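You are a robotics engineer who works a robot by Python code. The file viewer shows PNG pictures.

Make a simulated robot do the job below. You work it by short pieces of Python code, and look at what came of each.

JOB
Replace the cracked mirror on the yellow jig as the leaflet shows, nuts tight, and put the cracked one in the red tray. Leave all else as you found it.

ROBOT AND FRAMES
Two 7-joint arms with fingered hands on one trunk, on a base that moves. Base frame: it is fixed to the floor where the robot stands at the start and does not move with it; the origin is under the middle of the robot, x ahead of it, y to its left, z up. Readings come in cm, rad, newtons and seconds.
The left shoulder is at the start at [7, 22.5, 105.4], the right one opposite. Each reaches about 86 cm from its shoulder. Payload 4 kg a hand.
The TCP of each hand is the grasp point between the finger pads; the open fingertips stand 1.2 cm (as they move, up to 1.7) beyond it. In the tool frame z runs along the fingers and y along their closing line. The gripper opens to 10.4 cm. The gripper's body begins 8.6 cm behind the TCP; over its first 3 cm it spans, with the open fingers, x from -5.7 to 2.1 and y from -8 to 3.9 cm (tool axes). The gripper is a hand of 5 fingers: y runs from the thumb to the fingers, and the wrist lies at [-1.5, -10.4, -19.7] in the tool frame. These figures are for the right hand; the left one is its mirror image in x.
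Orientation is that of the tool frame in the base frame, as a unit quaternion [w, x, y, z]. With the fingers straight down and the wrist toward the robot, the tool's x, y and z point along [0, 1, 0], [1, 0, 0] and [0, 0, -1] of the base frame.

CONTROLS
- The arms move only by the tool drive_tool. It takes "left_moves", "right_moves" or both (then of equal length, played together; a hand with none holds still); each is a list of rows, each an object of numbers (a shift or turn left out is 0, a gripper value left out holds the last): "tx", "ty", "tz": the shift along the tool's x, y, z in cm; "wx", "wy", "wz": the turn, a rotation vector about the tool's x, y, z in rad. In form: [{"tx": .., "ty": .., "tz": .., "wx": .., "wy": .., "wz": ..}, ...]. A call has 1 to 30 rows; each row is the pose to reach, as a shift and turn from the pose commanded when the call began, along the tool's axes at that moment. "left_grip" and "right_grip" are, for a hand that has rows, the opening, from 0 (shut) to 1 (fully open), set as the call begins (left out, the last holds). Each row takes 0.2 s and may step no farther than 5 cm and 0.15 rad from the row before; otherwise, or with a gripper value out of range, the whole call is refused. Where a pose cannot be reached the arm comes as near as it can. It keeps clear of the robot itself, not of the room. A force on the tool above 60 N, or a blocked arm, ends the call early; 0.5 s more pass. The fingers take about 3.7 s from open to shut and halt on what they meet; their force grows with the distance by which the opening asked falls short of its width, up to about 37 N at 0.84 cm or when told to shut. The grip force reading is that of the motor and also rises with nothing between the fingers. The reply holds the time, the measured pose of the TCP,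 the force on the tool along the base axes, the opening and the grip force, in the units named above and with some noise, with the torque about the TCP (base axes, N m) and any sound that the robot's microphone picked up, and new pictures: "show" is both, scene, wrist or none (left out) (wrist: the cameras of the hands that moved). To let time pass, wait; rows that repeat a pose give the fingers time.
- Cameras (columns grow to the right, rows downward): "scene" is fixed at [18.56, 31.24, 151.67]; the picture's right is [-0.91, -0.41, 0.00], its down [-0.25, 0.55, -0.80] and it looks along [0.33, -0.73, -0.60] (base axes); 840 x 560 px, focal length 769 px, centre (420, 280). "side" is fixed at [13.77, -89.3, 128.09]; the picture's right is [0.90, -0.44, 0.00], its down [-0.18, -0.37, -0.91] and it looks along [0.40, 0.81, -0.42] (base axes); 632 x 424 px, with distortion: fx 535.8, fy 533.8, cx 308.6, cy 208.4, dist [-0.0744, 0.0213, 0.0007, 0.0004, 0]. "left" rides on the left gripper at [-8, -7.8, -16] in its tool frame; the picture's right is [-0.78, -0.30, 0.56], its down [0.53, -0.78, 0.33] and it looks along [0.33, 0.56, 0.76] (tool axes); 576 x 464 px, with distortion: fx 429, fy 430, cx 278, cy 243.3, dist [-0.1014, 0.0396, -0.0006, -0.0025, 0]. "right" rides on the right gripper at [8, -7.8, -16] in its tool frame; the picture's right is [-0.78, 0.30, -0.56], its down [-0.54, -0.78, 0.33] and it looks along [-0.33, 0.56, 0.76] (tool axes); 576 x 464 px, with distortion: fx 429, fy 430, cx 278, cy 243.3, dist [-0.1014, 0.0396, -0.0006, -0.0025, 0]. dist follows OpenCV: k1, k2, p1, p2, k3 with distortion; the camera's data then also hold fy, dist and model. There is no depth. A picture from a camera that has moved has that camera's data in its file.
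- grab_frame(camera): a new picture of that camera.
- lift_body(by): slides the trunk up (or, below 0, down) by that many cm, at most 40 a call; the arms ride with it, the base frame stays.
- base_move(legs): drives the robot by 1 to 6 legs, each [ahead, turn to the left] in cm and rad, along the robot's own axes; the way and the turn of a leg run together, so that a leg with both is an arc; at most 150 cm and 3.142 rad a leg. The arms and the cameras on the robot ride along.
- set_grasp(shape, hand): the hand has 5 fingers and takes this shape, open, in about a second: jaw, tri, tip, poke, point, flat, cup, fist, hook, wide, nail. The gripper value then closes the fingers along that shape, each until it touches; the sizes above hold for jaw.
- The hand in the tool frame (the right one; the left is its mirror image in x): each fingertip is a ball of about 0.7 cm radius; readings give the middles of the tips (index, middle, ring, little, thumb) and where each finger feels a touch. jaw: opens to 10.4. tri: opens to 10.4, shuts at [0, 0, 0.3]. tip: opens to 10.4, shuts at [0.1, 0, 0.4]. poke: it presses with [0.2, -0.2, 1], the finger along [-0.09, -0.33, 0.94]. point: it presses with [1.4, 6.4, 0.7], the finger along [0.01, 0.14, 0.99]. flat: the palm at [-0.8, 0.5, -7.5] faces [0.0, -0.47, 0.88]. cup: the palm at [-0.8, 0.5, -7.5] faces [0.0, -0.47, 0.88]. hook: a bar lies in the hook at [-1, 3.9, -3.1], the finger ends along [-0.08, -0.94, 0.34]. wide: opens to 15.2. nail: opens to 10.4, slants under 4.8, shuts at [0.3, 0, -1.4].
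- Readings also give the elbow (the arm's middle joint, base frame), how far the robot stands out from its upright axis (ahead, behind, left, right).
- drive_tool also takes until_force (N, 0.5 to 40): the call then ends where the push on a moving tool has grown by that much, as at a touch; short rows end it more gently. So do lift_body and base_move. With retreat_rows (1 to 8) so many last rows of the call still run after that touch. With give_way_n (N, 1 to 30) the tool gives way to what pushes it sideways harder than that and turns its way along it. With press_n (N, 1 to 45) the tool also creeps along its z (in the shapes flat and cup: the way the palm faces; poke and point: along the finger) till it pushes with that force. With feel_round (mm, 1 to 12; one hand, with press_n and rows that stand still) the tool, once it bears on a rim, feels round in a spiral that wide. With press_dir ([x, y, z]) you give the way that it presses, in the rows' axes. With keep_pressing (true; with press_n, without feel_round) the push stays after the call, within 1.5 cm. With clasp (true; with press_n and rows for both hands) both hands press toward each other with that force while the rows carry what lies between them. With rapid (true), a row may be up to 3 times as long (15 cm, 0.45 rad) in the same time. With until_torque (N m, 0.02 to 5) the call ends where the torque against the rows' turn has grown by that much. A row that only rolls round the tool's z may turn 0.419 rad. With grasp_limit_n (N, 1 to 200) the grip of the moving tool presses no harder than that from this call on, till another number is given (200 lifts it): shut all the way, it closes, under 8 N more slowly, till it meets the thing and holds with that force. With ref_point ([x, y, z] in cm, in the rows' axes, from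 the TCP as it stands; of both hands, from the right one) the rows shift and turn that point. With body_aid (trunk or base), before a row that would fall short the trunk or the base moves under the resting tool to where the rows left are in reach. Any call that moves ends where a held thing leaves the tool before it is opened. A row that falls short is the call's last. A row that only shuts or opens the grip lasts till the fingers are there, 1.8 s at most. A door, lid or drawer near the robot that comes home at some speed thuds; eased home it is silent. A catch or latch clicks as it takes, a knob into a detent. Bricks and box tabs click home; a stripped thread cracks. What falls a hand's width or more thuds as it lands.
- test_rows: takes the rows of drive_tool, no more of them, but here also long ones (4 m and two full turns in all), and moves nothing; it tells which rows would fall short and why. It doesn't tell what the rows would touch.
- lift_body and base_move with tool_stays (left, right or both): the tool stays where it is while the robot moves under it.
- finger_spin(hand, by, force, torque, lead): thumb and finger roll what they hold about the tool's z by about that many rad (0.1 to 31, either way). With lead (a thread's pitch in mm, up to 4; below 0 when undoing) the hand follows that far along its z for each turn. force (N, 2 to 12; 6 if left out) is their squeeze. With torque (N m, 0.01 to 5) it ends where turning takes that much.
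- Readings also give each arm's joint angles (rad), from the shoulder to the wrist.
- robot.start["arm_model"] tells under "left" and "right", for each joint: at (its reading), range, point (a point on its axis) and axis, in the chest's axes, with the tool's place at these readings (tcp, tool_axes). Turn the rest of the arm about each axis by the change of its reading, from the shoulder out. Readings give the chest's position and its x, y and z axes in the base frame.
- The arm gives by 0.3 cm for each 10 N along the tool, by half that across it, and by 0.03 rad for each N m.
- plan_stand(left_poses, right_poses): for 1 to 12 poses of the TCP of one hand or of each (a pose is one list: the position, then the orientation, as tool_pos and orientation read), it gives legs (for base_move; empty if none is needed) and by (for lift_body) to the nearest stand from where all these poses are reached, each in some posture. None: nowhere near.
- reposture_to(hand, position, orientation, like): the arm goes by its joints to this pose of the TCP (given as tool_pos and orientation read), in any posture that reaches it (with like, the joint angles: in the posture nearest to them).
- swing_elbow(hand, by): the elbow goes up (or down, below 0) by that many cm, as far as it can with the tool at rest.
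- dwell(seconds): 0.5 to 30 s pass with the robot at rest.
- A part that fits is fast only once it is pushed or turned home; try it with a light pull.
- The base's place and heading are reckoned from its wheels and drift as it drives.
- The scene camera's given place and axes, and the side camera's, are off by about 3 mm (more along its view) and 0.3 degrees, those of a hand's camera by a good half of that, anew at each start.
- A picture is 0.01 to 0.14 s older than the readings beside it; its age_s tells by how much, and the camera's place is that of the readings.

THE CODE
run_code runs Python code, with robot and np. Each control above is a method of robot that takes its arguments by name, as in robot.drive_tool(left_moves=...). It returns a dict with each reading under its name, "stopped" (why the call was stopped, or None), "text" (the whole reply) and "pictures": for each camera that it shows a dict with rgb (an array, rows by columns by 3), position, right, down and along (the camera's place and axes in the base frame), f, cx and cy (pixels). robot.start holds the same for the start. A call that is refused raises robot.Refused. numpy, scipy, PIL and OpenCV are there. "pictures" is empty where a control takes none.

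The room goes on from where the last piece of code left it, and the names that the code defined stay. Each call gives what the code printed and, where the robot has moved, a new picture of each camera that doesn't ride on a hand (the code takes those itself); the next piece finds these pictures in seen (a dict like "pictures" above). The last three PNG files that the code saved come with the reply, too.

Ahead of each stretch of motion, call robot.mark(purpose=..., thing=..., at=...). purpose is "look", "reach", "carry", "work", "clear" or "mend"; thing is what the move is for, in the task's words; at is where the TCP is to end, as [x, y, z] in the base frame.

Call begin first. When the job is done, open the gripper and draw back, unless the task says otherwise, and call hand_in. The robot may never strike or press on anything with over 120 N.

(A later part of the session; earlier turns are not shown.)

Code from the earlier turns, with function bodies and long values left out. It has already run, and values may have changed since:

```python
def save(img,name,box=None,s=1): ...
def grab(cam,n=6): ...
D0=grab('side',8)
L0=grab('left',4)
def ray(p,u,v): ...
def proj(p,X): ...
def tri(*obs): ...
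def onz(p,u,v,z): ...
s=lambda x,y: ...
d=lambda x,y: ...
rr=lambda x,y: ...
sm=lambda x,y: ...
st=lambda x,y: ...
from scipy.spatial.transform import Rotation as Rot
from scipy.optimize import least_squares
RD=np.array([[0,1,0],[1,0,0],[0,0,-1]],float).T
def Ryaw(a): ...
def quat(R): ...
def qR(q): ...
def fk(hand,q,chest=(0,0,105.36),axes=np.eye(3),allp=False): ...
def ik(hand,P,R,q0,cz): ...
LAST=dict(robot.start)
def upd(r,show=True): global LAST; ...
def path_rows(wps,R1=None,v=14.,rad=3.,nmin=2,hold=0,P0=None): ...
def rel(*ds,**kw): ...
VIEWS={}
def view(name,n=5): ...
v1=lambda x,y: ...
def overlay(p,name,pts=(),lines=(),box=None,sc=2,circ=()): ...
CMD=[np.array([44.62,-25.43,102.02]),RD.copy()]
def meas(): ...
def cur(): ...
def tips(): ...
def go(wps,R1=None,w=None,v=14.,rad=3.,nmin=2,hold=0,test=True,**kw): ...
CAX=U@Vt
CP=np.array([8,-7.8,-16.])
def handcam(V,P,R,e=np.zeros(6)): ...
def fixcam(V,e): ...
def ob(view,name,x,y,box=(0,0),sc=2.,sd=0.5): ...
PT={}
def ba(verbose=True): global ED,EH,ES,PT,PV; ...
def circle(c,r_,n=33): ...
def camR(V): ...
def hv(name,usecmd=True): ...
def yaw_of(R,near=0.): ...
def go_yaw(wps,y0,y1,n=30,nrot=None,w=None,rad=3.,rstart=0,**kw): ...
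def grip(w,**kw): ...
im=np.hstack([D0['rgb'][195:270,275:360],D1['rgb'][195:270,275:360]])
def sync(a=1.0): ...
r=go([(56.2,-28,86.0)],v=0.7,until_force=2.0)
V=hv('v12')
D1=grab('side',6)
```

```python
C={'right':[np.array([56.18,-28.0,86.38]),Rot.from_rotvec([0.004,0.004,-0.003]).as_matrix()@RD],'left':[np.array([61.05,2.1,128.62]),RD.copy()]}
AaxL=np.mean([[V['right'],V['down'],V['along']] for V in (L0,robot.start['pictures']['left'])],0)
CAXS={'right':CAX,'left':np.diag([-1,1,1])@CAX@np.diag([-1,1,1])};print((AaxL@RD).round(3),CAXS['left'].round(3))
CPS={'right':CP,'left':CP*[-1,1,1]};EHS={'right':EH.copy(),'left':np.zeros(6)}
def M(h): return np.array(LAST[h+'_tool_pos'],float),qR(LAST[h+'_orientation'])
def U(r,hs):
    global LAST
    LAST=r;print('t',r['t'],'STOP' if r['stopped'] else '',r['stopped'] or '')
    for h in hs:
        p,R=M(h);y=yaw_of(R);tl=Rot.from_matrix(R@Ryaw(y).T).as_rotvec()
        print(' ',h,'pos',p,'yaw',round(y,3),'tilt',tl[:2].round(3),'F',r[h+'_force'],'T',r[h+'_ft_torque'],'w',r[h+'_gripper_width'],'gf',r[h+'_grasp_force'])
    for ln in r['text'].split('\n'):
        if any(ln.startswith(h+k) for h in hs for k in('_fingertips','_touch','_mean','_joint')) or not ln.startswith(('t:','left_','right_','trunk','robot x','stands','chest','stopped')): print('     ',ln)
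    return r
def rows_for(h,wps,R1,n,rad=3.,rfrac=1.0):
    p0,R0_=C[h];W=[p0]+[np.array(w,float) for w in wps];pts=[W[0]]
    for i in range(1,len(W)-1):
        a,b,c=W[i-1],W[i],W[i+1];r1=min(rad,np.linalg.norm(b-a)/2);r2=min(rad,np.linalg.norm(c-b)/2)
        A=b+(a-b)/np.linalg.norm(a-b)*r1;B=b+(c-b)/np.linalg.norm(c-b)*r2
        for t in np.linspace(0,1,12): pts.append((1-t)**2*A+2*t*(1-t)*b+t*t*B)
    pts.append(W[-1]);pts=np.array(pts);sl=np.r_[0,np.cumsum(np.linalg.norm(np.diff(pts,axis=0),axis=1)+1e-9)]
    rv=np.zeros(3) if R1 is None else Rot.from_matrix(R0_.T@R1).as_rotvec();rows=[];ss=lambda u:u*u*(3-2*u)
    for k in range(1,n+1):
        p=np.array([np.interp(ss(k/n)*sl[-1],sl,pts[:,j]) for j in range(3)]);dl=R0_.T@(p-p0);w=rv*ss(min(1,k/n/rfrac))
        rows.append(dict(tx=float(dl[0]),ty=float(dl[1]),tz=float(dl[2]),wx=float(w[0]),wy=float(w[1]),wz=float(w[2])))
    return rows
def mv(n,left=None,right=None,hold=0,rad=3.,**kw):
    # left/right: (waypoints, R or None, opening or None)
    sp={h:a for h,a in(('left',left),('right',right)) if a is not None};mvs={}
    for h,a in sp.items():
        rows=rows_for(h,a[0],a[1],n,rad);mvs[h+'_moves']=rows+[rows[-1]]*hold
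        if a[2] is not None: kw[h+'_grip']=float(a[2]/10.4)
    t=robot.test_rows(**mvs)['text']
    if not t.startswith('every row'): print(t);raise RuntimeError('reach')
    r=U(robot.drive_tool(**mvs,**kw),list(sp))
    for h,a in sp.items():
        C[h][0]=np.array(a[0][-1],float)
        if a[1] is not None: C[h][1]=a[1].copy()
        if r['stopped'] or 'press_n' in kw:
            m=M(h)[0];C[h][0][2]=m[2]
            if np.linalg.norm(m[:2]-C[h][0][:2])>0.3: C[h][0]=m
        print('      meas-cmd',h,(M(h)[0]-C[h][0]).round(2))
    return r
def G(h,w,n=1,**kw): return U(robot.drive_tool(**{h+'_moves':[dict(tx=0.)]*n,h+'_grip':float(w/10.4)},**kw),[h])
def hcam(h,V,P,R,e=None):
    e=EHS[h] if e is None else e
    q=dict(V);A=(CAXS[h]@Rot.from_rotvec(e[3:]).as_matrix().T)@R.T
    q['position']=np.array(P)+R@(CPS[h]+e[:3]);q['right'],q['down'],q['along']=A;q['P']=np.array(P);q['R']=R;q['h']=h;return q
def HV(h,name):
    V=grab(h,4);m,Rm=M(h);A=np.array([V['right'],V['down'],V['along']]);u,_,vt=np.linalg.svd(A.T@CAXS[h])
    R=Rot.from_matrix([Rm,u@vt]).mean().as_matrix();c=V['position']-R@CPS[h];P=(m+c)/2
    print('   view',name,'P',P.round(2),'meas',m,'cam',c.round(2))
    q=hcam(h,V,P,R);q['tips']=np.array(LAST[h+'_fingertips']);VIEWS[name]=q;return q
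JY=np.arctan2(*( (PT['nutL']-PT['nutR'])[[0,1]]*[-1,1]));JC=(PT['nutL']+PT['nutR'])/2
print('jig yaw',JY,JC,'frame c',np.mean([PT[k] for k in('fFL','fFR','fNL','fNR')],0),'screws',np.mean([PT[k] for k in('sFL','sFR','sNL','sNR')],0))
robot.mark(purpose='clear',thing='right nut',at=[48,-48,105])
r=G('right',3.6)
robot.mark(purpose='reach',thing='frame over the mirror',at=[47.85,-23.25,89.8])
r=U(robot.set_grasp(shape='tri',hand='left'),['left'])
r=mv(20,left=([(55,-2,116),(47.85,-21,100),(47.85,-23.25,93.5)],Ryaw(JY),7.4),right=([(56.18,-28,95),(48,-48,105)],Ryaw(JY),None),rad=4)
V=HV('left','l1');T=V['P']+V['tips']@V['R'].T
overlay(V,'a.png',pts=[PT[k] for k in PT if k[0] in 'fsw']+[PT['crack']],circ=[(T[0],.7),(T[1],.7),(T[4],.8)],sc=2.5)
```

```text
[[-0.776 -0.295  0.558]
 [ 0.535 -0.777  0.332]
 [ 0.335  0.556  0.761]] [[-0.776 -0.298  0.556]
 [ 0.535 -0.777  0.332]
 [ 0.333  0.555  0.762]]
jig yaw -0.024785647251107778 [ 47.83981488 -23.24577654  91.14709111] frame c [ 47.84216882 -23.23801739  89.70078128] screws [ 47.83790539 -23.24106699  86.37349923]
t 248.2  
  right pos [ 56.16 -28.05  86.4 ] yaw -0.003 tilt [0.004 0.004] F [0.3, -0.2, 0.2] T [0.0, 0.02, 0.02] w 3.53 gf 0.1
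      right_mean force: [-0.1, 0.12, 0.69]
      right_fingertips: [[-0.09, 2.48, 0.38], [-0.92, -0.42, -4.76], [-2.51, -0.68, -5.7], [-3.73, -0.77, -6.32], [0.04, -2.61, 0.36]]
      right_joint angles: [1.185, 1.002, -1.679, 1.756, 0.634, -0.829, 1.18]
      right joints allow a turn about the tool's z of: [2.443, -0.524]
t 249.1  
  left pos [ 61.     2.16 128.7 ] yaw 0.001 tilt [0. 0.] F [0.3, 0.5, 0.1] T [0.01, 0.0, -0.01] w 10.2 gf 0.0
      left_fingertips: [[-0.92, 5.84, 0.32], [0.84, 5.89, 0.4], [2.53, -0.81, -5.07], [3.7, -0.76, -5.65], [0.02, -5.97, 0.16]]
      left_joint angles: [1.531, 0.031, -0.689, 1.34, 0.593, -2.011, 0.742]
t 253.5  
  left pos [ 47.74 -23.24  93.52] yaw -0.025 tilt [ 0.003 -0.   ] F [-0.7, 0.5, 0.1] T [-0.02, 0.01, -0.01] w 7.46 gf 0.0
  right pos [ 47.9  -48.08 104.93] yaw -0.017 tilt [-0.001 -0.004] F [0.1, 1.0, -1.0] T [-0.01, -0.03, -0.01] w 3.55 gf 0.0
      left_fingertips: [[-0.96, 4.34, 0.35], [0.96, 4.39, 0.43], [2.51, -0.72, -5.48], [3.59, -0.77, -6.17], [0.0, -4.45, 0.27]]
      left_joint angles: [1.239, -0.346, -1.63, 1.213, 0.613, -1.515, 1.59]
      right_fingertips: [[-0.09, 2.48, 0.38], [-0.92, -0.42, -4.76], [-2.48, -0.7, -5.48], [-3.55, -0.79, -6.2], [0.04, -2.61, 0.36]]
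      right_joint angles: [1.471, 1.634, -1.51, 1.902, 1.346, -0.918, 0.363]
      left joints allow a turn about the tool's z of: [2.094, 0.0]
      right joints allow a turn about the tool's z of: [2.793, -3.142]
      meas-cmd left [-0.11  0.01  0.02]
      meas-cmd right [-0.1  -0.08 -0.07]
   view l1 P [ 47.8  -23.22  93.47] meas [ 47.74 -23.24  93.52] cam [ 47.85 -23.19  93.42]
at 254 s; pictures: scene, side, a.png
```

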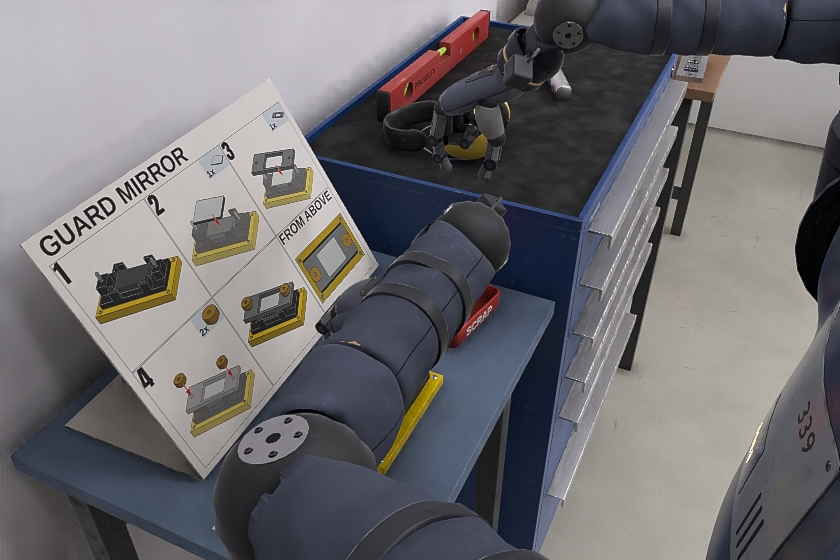

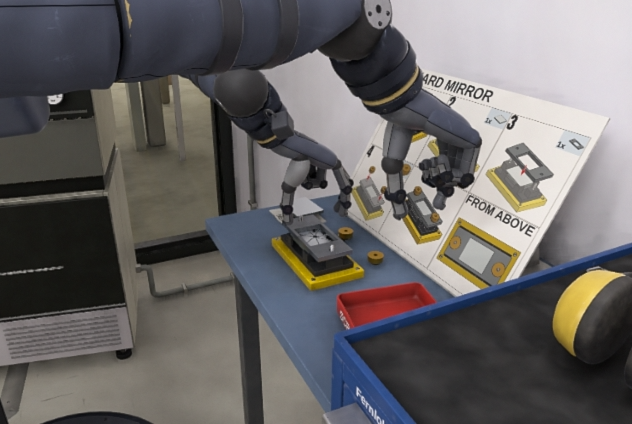

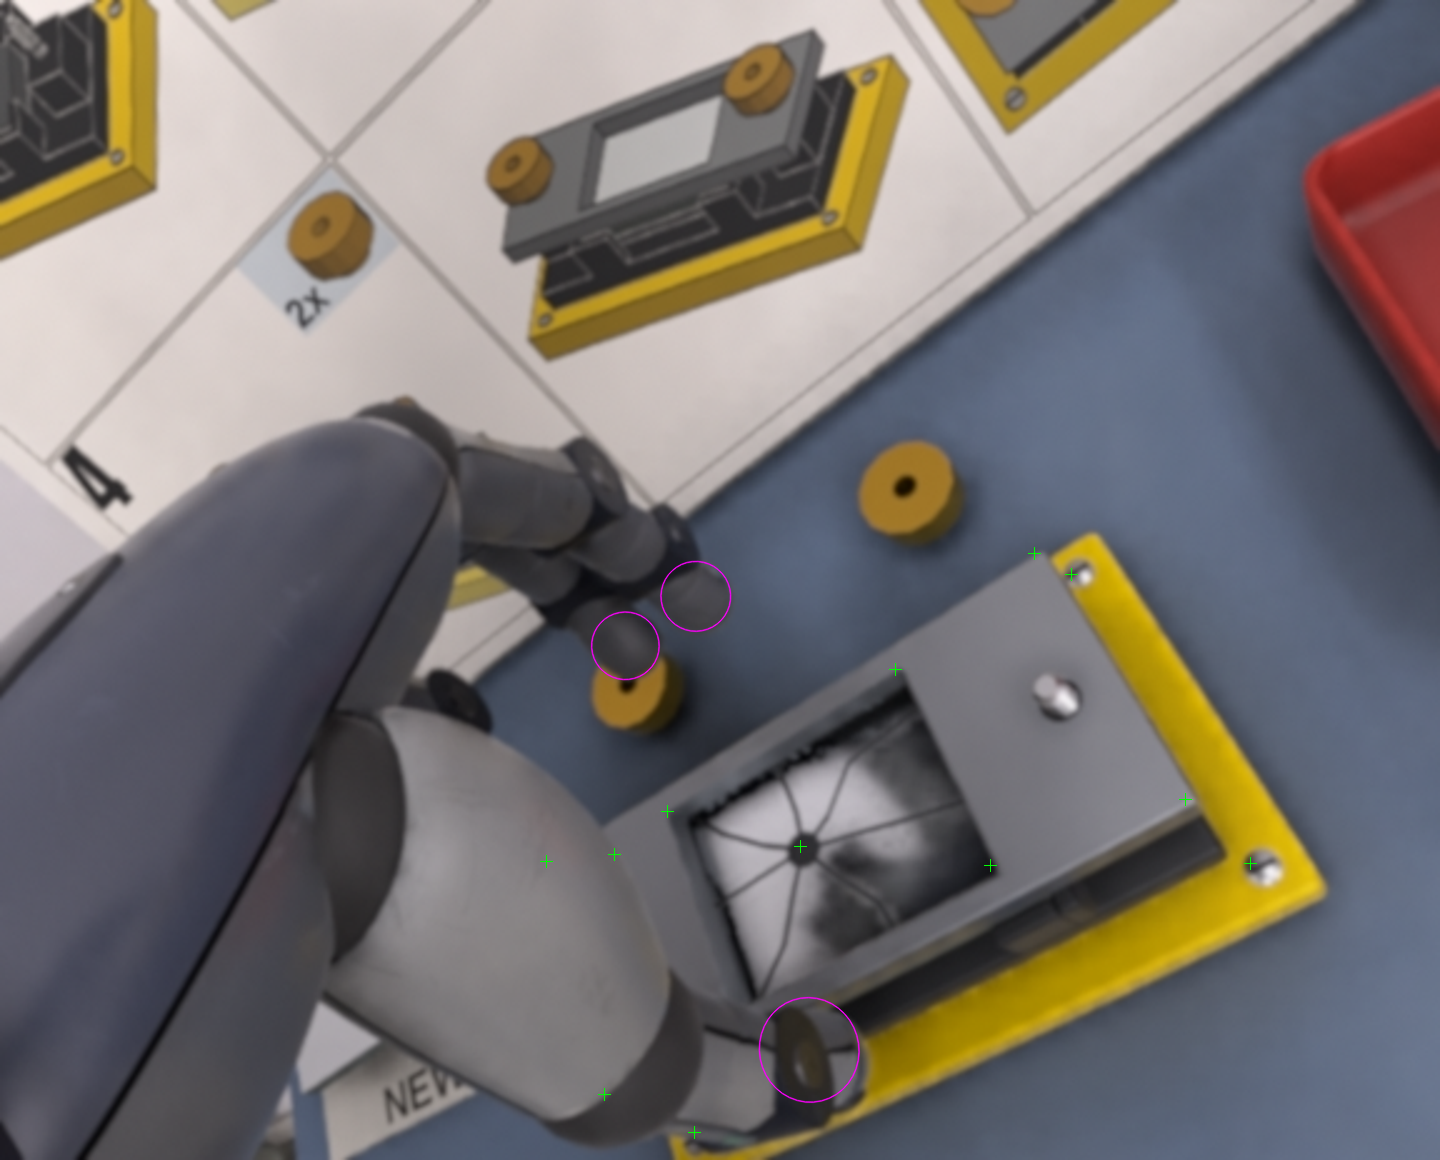

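```python
V=VIEWS['l1'];T=V['P']+V['tips']@V['R'].T
obsL=dict(sFR=(1080,574),sNR=(1264,867),crack=(803,850),fFR=(1046,551),wFR=(903,669),wNR=(997,872),wFL=(668,814),fNR=(1198,802))
print({k:(proj(V,PT[k])[0]*2.5).round(0) for k in obsL})
def f(x):
    c=hcam('left',V,V['P']+x[6:9],V['R'],x[:6])
    res=[(proj(c,PT[k])[0]-np.array(q)/2.5)/1.0 for k,q in obsL.items()]
    res+=[(proj(c,T[i]+x[6:9])[0]-np.array(q)/2.5)/1.5 for i,q in((0,(696,596)),(1,(625,646)),(4,(813,1053)))]
    return np.r_[np.concatenate(res),x[:3]/.2,x[3:6]/.003,x[6:9]/.06]
so=least_squares(f,np.zeros(9));print(so.x.round(3),so.fun.round(1));EHS['left']=so.x[:6]
D1=fixcam(grab('side',6),ED)
def rect(c,a,b,yaw):
    R=Rot.from_rotvec([0,0,yaw]).as_matrix();return [np.array(c)+R@[sx*a/2,sy*b/2,0] for sx,sy in((1,1),(1,-1),(-1,-1),(-1,1),(1,1))]
overlay(D1,'a.png',circ=[(T[0],.7),(T[1],.7),(T[4],.8)],lines=[rect((47.84,-23.24,89.72),5.65,13.6,JY),rect((47.84,-23.24,89.0),5.65,13.6,JY)],box=(265,175,375,275),sc=10)
save(V['rgb'],'b.png',(260,200,550,440),4.5)
```

```text
{'sFR': array([1071.,  574.]), 'sNR': array([1251.,  863.]), 'crack': array([801., 846.]), 'fFR': array([1035.,  553.]), 'wFR': array([895., 669.]), 'wNR': array([991., 865.]), 'wFL': array([668., 812.]), 'fNR': array([1186.,  799.])}
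[ 0.138  0.163  0.249 -0.001 -0.    -0.001  0.045  0.025 -0.019] [-0.2 -0.3 -0.4  0.3  0.8 -0.3 -1.1  0.5 -0.8  0.3  0.7 -1.   0.6  0.2
  0.1  0.2  0.4 -0.3  0.2 -0.3 -0.1  0.8  0.7  0.8  1.2 -0.2 -0.  -0.3
  0.7  0.4 -0.3]
at 254 s; pictures: a.png, b.png
```

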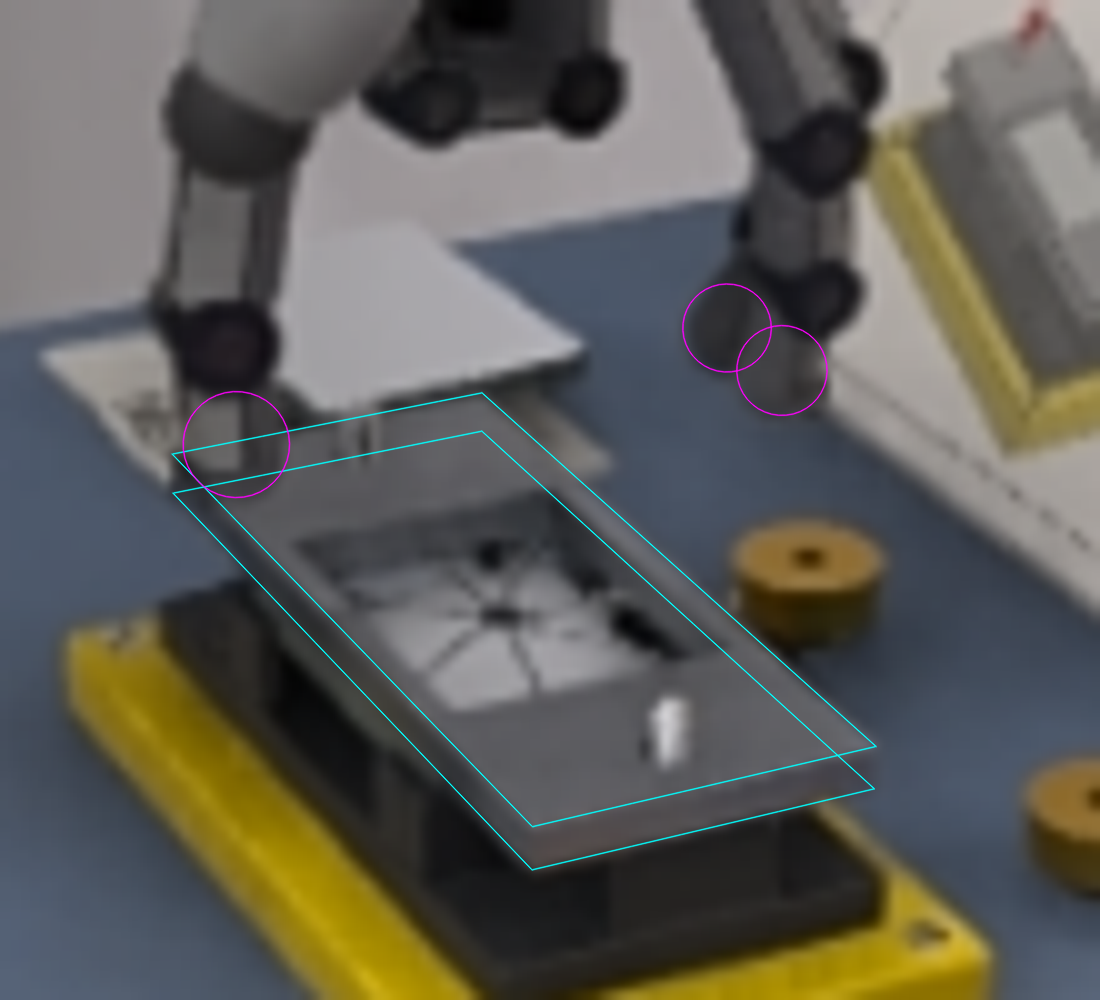

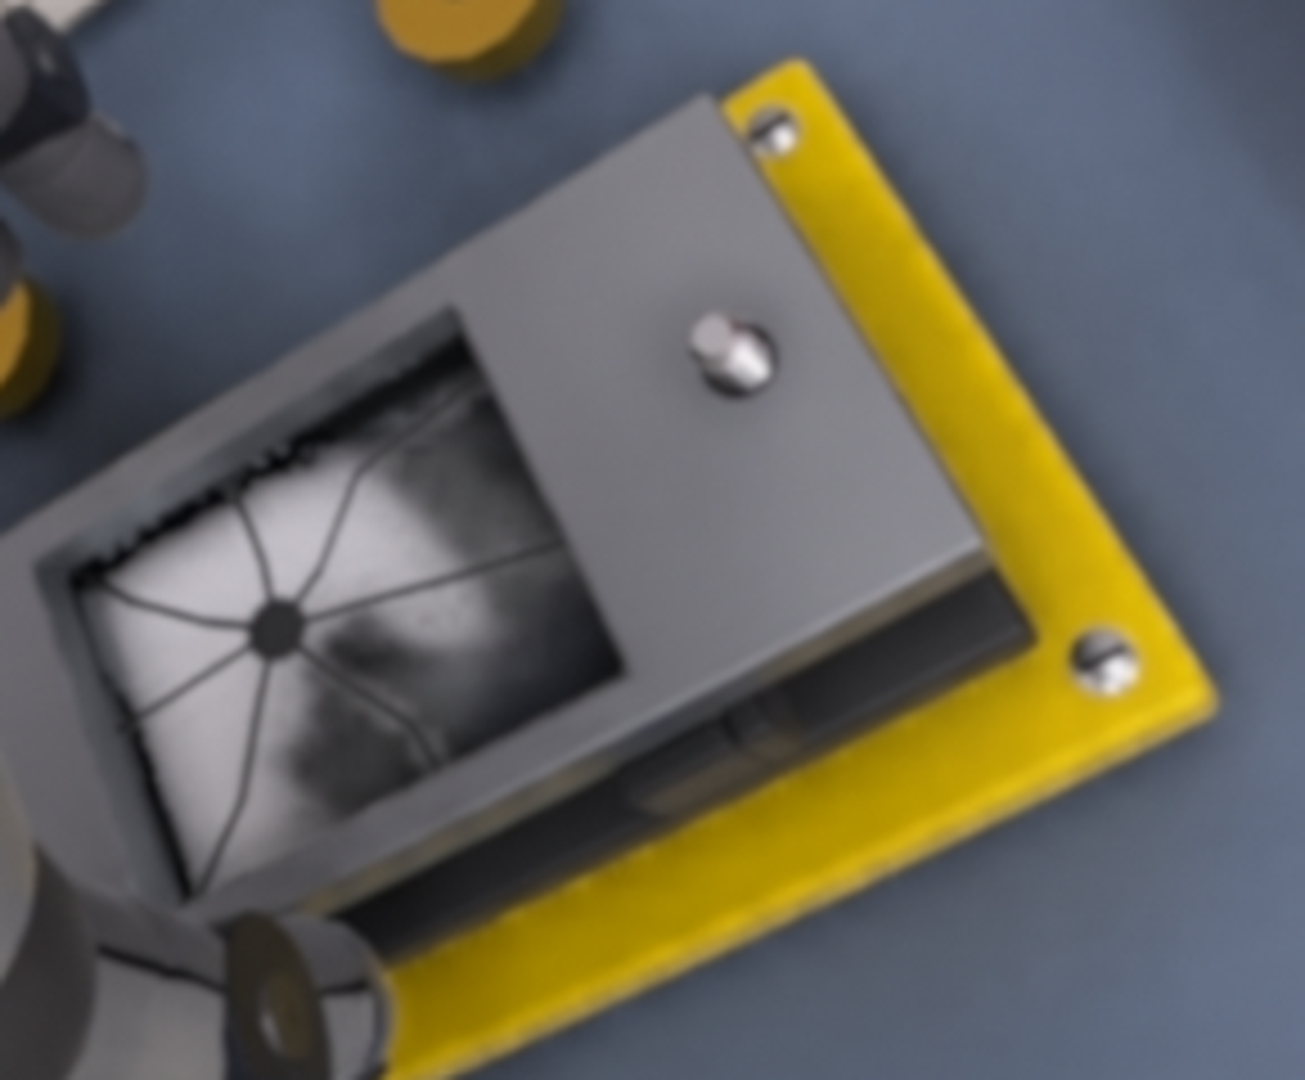

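```python
r=mv(6,left=([(47.86,-23.25,89.75)],None,6.6),until_force=4)
assert not r['stopped']
r=G('left',0,n=3,grasp_limit_n=8)
V=HV('left','l2');save(V['rgb'],'a.png',(200,170,576,464),3.5)
D1=fixcam(grab('side',6),ED);T=V['P']+V['tips']@V['R'].T;print(T.round(2))
overlay(D1,'b.png',box=(265,190,375,280),sc=10)
```

```text
left hand would fall short: row 4, 5, 6 (row 4: the arm would meet the robot's body; short by 0.9 cm and 0.0 rad; the last pose is in reach with the trunk moved by -5.0 cm; with body_aid the robot looks for a place from which the rows are in reach)
left fingertips at the last pose, as now bent (base frame): [[52.2, -24.2, 89.3], [52.2, -22.4, 89.3], [47.2, -20.7, 95.2], [47.1, -19.6, 95.8], [43.4, -23.1, 89.4]]
Traceback (most recent call last):
  File "code21", line 2, in <module>
    r=mv(6,left=([(47.86,-23.25,89.75)],None,6.6),until_force=4)
  File "code19", line 35, in mv
    if not t.startswith('every row'): print(t);raise RuntimeError('reach')
                                               ^^^^^^^^^^^^^^^^^^^^^^^^^^^
RuntimeError: reach
at 254 s; pictures: scene, side
```

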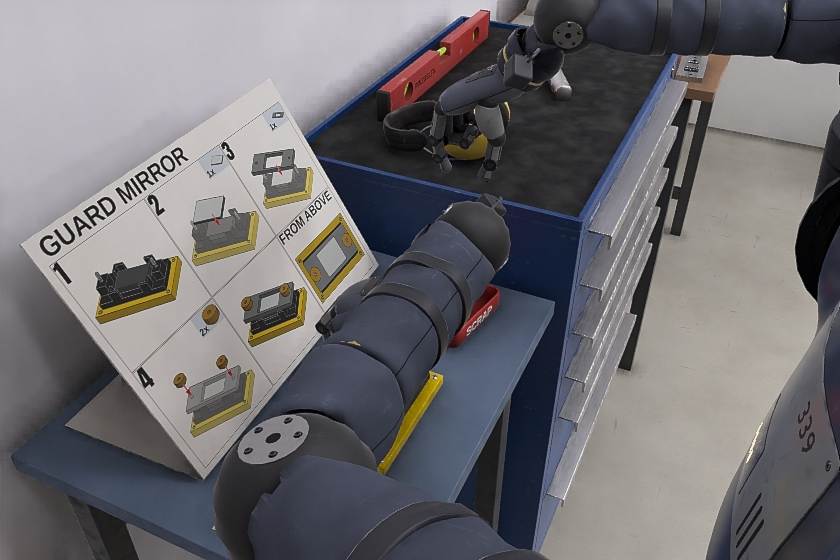

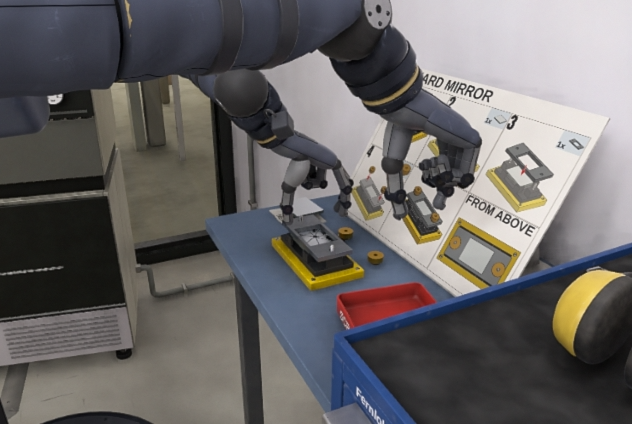

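```python
r=U(robot.lift_body(by=-3.75,until_force=5),['left','right'])
assert not r['stopped']
for h in C: C[h][0][2]-=3.75
V=HV('left','l2a');print(r['chest position'])
D1=fixcam(grab('side',6),ED);T=V['P']+V['tips']@V['R'].T;print(T.round(2))
overlay(V,'a.png',pts=[PT[k] for k in PT if k[0] in 'fsw']+[PT['crack']],circ=[(T[0],.7),(T[1],.7),(T[4],.8)],box=(200,170,576,464),sc=3.5)
overlay(D1,'b.png',circ=[(T[0],.7),(T[1],.7),(T[4],.8)],box=(265,190,375,280),sc=10)
```

```text
t 256.6  
  left pos [ 47.71 -23.25  89.71] yaw -0.025 tilt [ 0.003 -0.   ] F [-0.8, 0.3, -0.7] T [0.05, 0.0, -0.01] w 7.46 gf 0.0
  right pos [ 47.91 -48.03 101.22] yaw -0.017 tilt [-0.001 -0.004] F [1.2, -0.5, -0.6] T [-0.02, -0.01, 0.01] w 3.55 gf 0.1
      left_fingertips: [[-0.96, 4.34, 0.35], [0.96, 4.39, 0.43], [2.51, -0.72, -5.48], [3.59, -0.77, -6.17], [0.0, -4.45, 0.27]]
      left_joint angles: [1.243, -0.346, -1.632, 1.215, 0.616, -1.515, 1.592]
      right_fingertips: [[-0.09, 2.48, 0.38], [-0.92, -0.42, -4.76], [-2.48, -0.7, -5.48], [-3.55, -0.79, -6.2], [0.04, -2.61, 0.36]]
      right_joint angles: [1.501, 1.632, -1.532, 1.899, 1.347, -0.923, 0.36]
   view l2a P [ 47.75 -23.19  89.73] meas [ 47.71 -23.25  89.71] cam [ 47.79 -23.12  89.76]
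[0.1, -0.06, 121.88]
[[ 52.06 -24.25  89.38]
 [ 52.16 -22.33  89.31]
 [ 47.09 -20.67  95.22]
 [ 47.07 -19.59  95.91]
 [ 43.3  -23.07  89.46]]
at 257 s; pictures: scene, side, a.png, b.png
```

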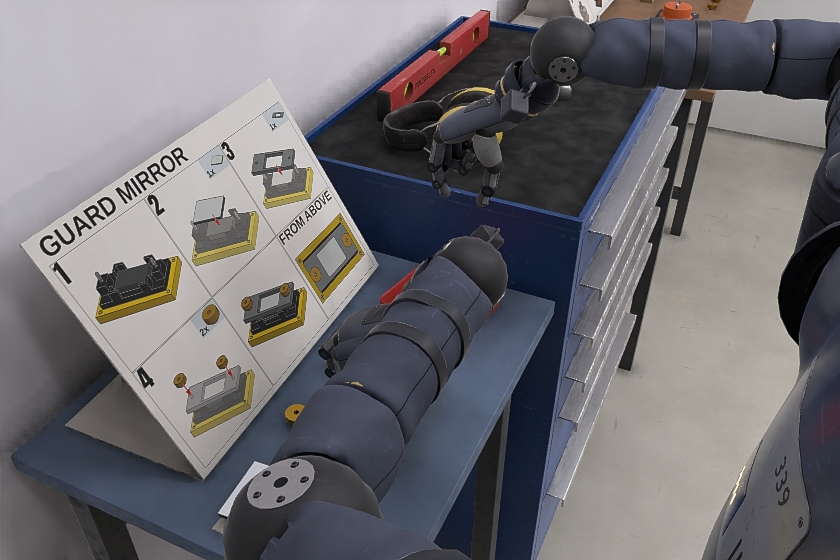

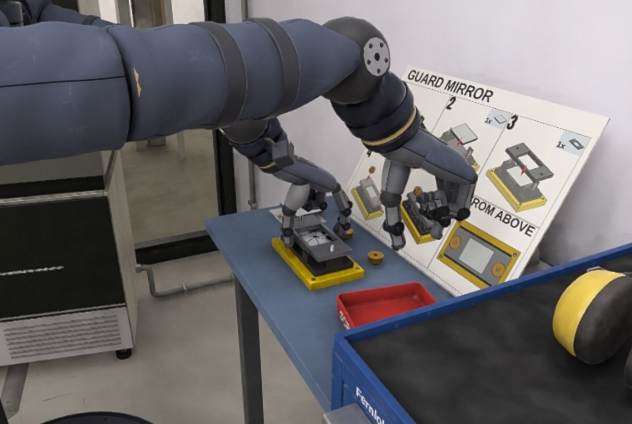

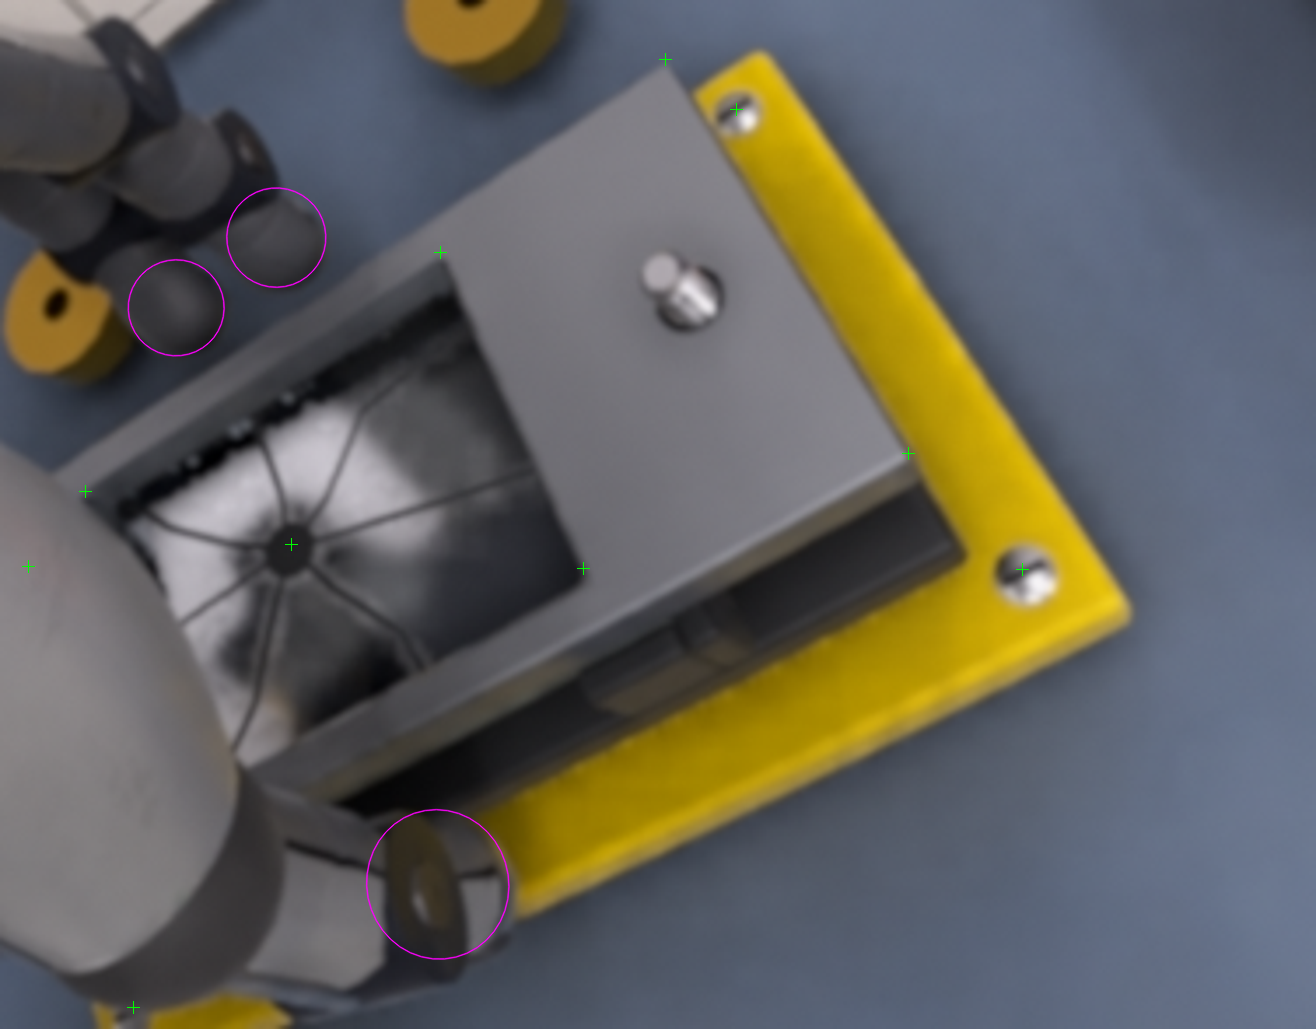

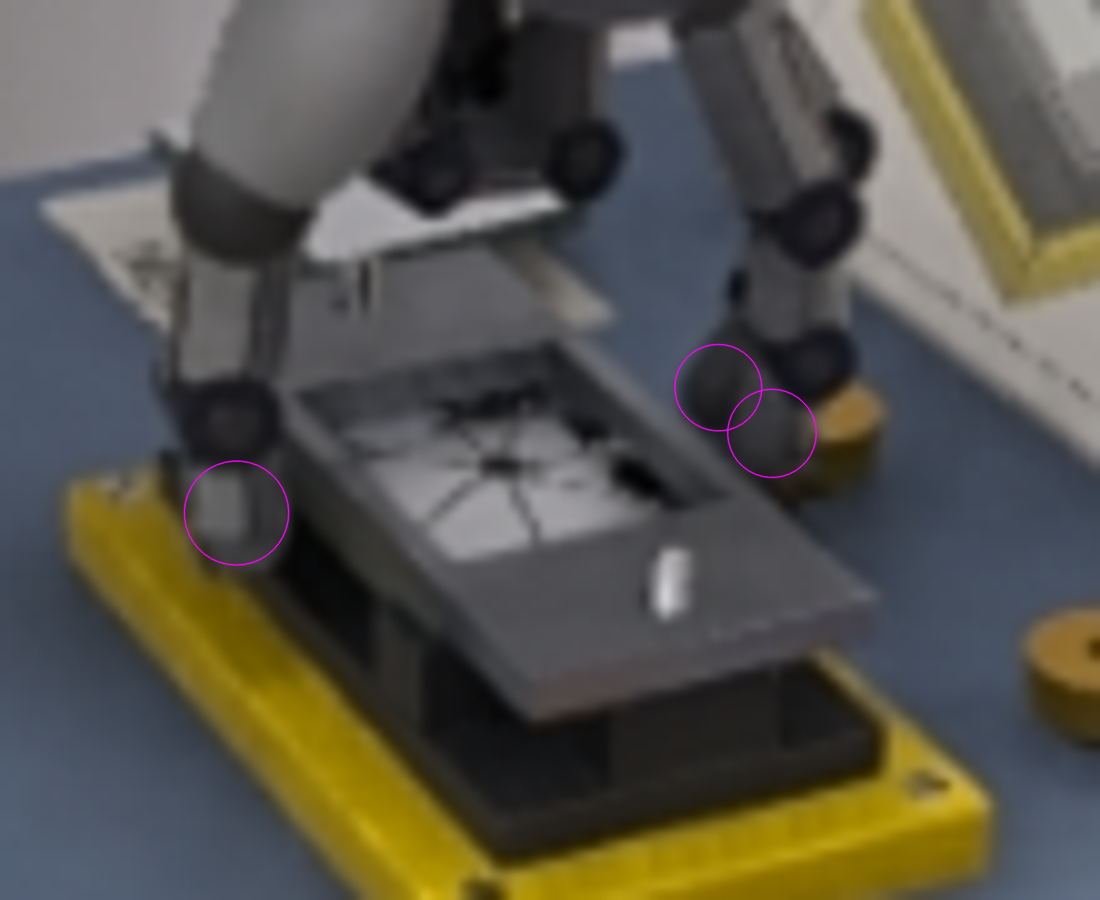

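```python
p=C['left'][0]+[0.08,0,0.03]
r=mv(1,left=([p],None,0),hold=5,grasp_limit_n=8)
V=HV('left','l2');T=V['P']+V['tips']@V['R'].T;print(T.round(2))
overlay(V,'a.png',pts=[PT[k] for k in PT if k[0] in 'fsw']+[PT['crack']],box=(200,170,576,464),sc=3.5)
D1=fixcam(grab('side',6),ED)
overlay(D1,'b.png',box=(265,190,375,280),sc=10)
```

```text
t 259.0  
  left pos [ 47.93 -23.25  89.83] yaw -0.025 tilt [ 0.003 -0.   ] F [1.6, 0.0, 0.1] T [0.02, -0.02, 0.02] w 5.3 gf 7.8
      left_mean force: [1.83, -0.32, 0.35]
      left_fingertips: [[-0.9, 3.29, 0.4], [0.78, 3.28, 0.39], [2.56, -0.65, -6.56], [3.7, -0.58, -6.98], [-0.02, -3.48, 0.32]]
      left_touch: [[-0.86, 2.85, 0.36], [0.86, 2.81, 0.41], -, -, [-0.01, -2.95, 0.29]]
      left_joint angles: [1.243, -0.344, -1.63, 1.215, 0.616, -1.515, 1.588]
      left joints allow a turn about the tool's z of: [2.094, 0.0]
      meas-cmd left [0.   0.   0.05]
   view l2 P [ 47.93 -23.18  89.83] meas [ 47.93 -23.25  89.83] cam [ 47.93 -23.11  89.83]
[[ 51.2  -24.16  89.43]
 [ 51.23 -22.48  89.44]
 [ 47.34 -20.62  96.39]
 [ 47.44 -19.48  96.82]
 [ 44.45 -23.11  89.51]]
at 259 s; pictures: scene, side, a.png, b.png
```

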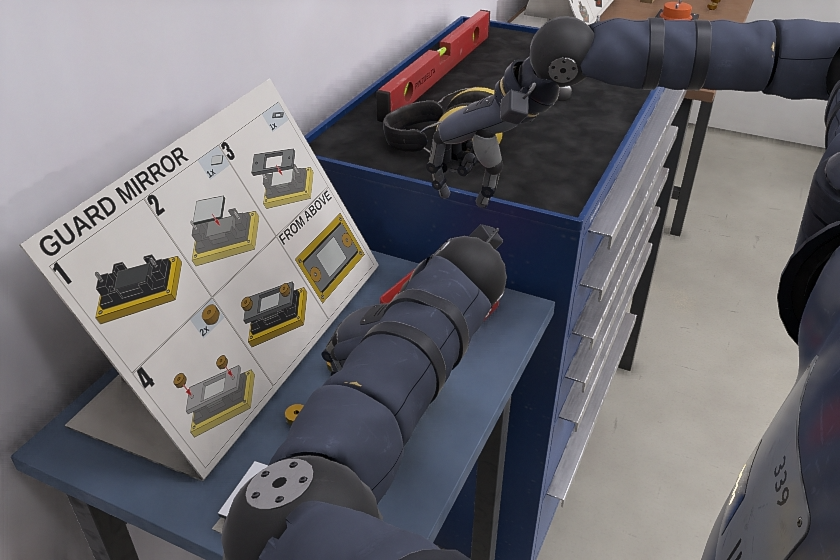

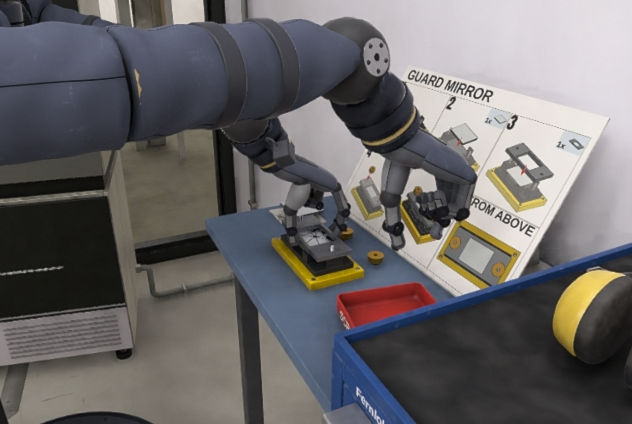

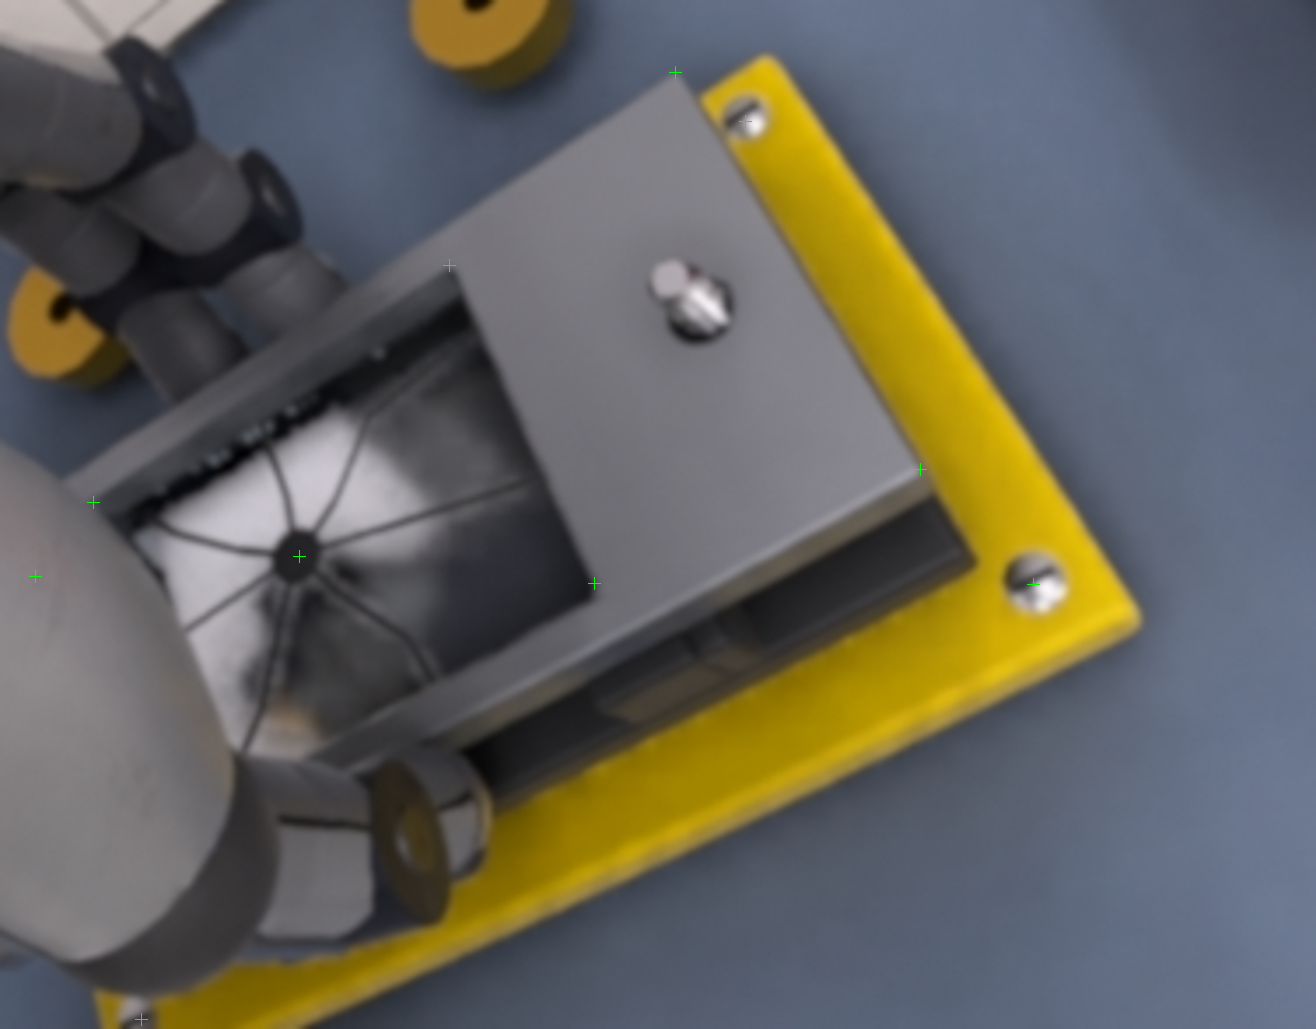

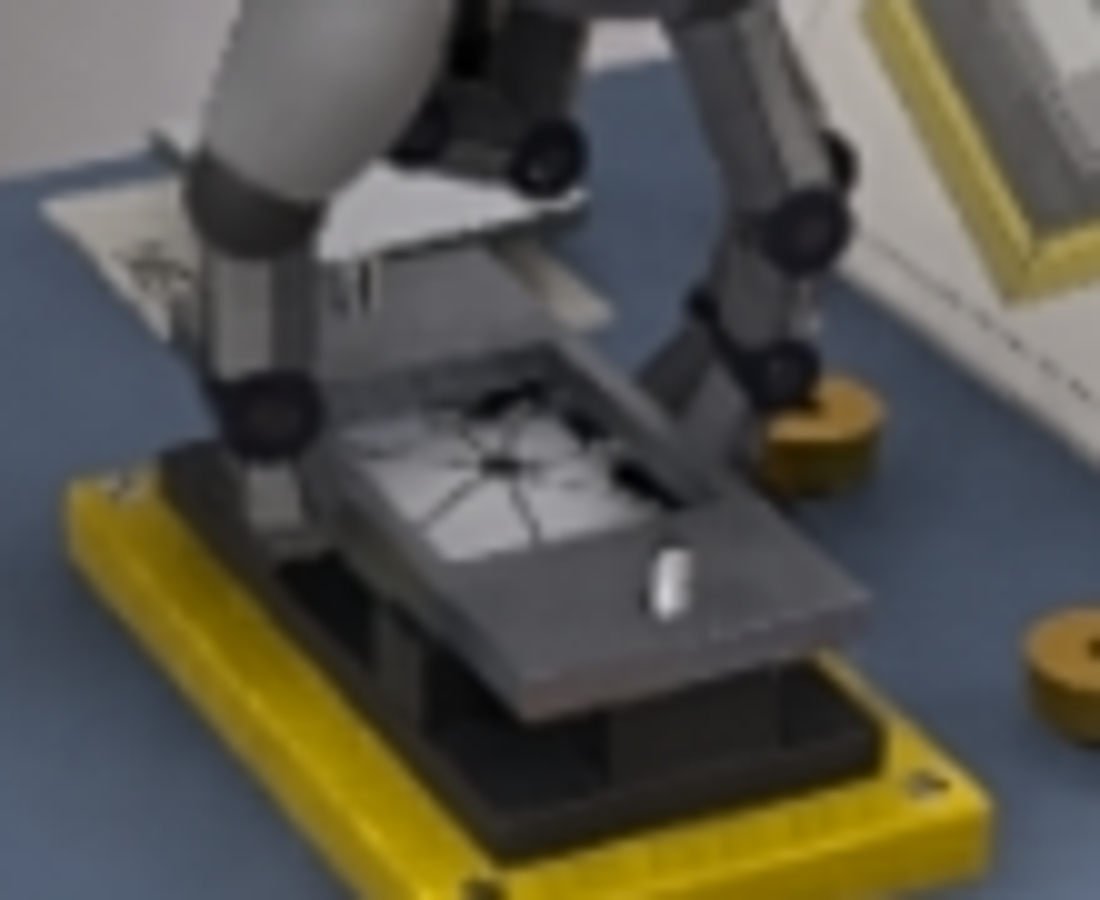

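```python
robot.mark(purpose='carry',thing='frame over the mirror',at=[50,24,100])
FL=C['left'][0]+[0.16,0,0];print(FL)
r=mv(10,left=([FL+[0,0,0.15],FL+[0,0,2.8]],None,None),rad=0.1,until_force=7)
V=HV('left','l3')
overlay(V,'a.png',pts=[PT[k] for k in PT if k[0] in 's']+[PT['crack']],box=(200,120,576,464),sc=3.5)
D1=fixcam(grab('side',6),ED)
overlay(D1,'b.png',box=(265,180,375,280),sc=10)
```

```text
[ 48.09 -23.25  89.78]
t 261.2  
  left pos [ 48.13 -23.35  92.6 ] yaw -0.025 tilt [0.004 0.001] F [-0.5, -0.6, -2.2] T [0.0, -0.02, -0.01] w 5.28 gf 7.8
      left_fingertips: [[-0.81, 3.23, 0.42], [0.86, 3.18, 0.41], [2.41, -0.4, -6.56], [3.7, -0.51, -6.96], [-0.01, -3.56, 0.25]]
      left_touch: [[-0.98, 2.73, 0.46], [0.79, 2.72, 0.35], -, -, [0.05, -3.03, 0.34]]
      left_joint angles: [1.281, -0.344, -1.583, 1.237, 0.639, -1.557, 1.566]
      left joints allow a turn about the tool's z of: [2.094, 0.0]
      meas-cmd left [ 0.04 -0.1   0.02]
   view l3 P [ 48.08 -23.25  92.58] meas [ 48.13 -23.35  92.6 ] cam [ 48.03 -23.14  92.56]
at 261 s; pictures: scene, side, a.png, b.png
```

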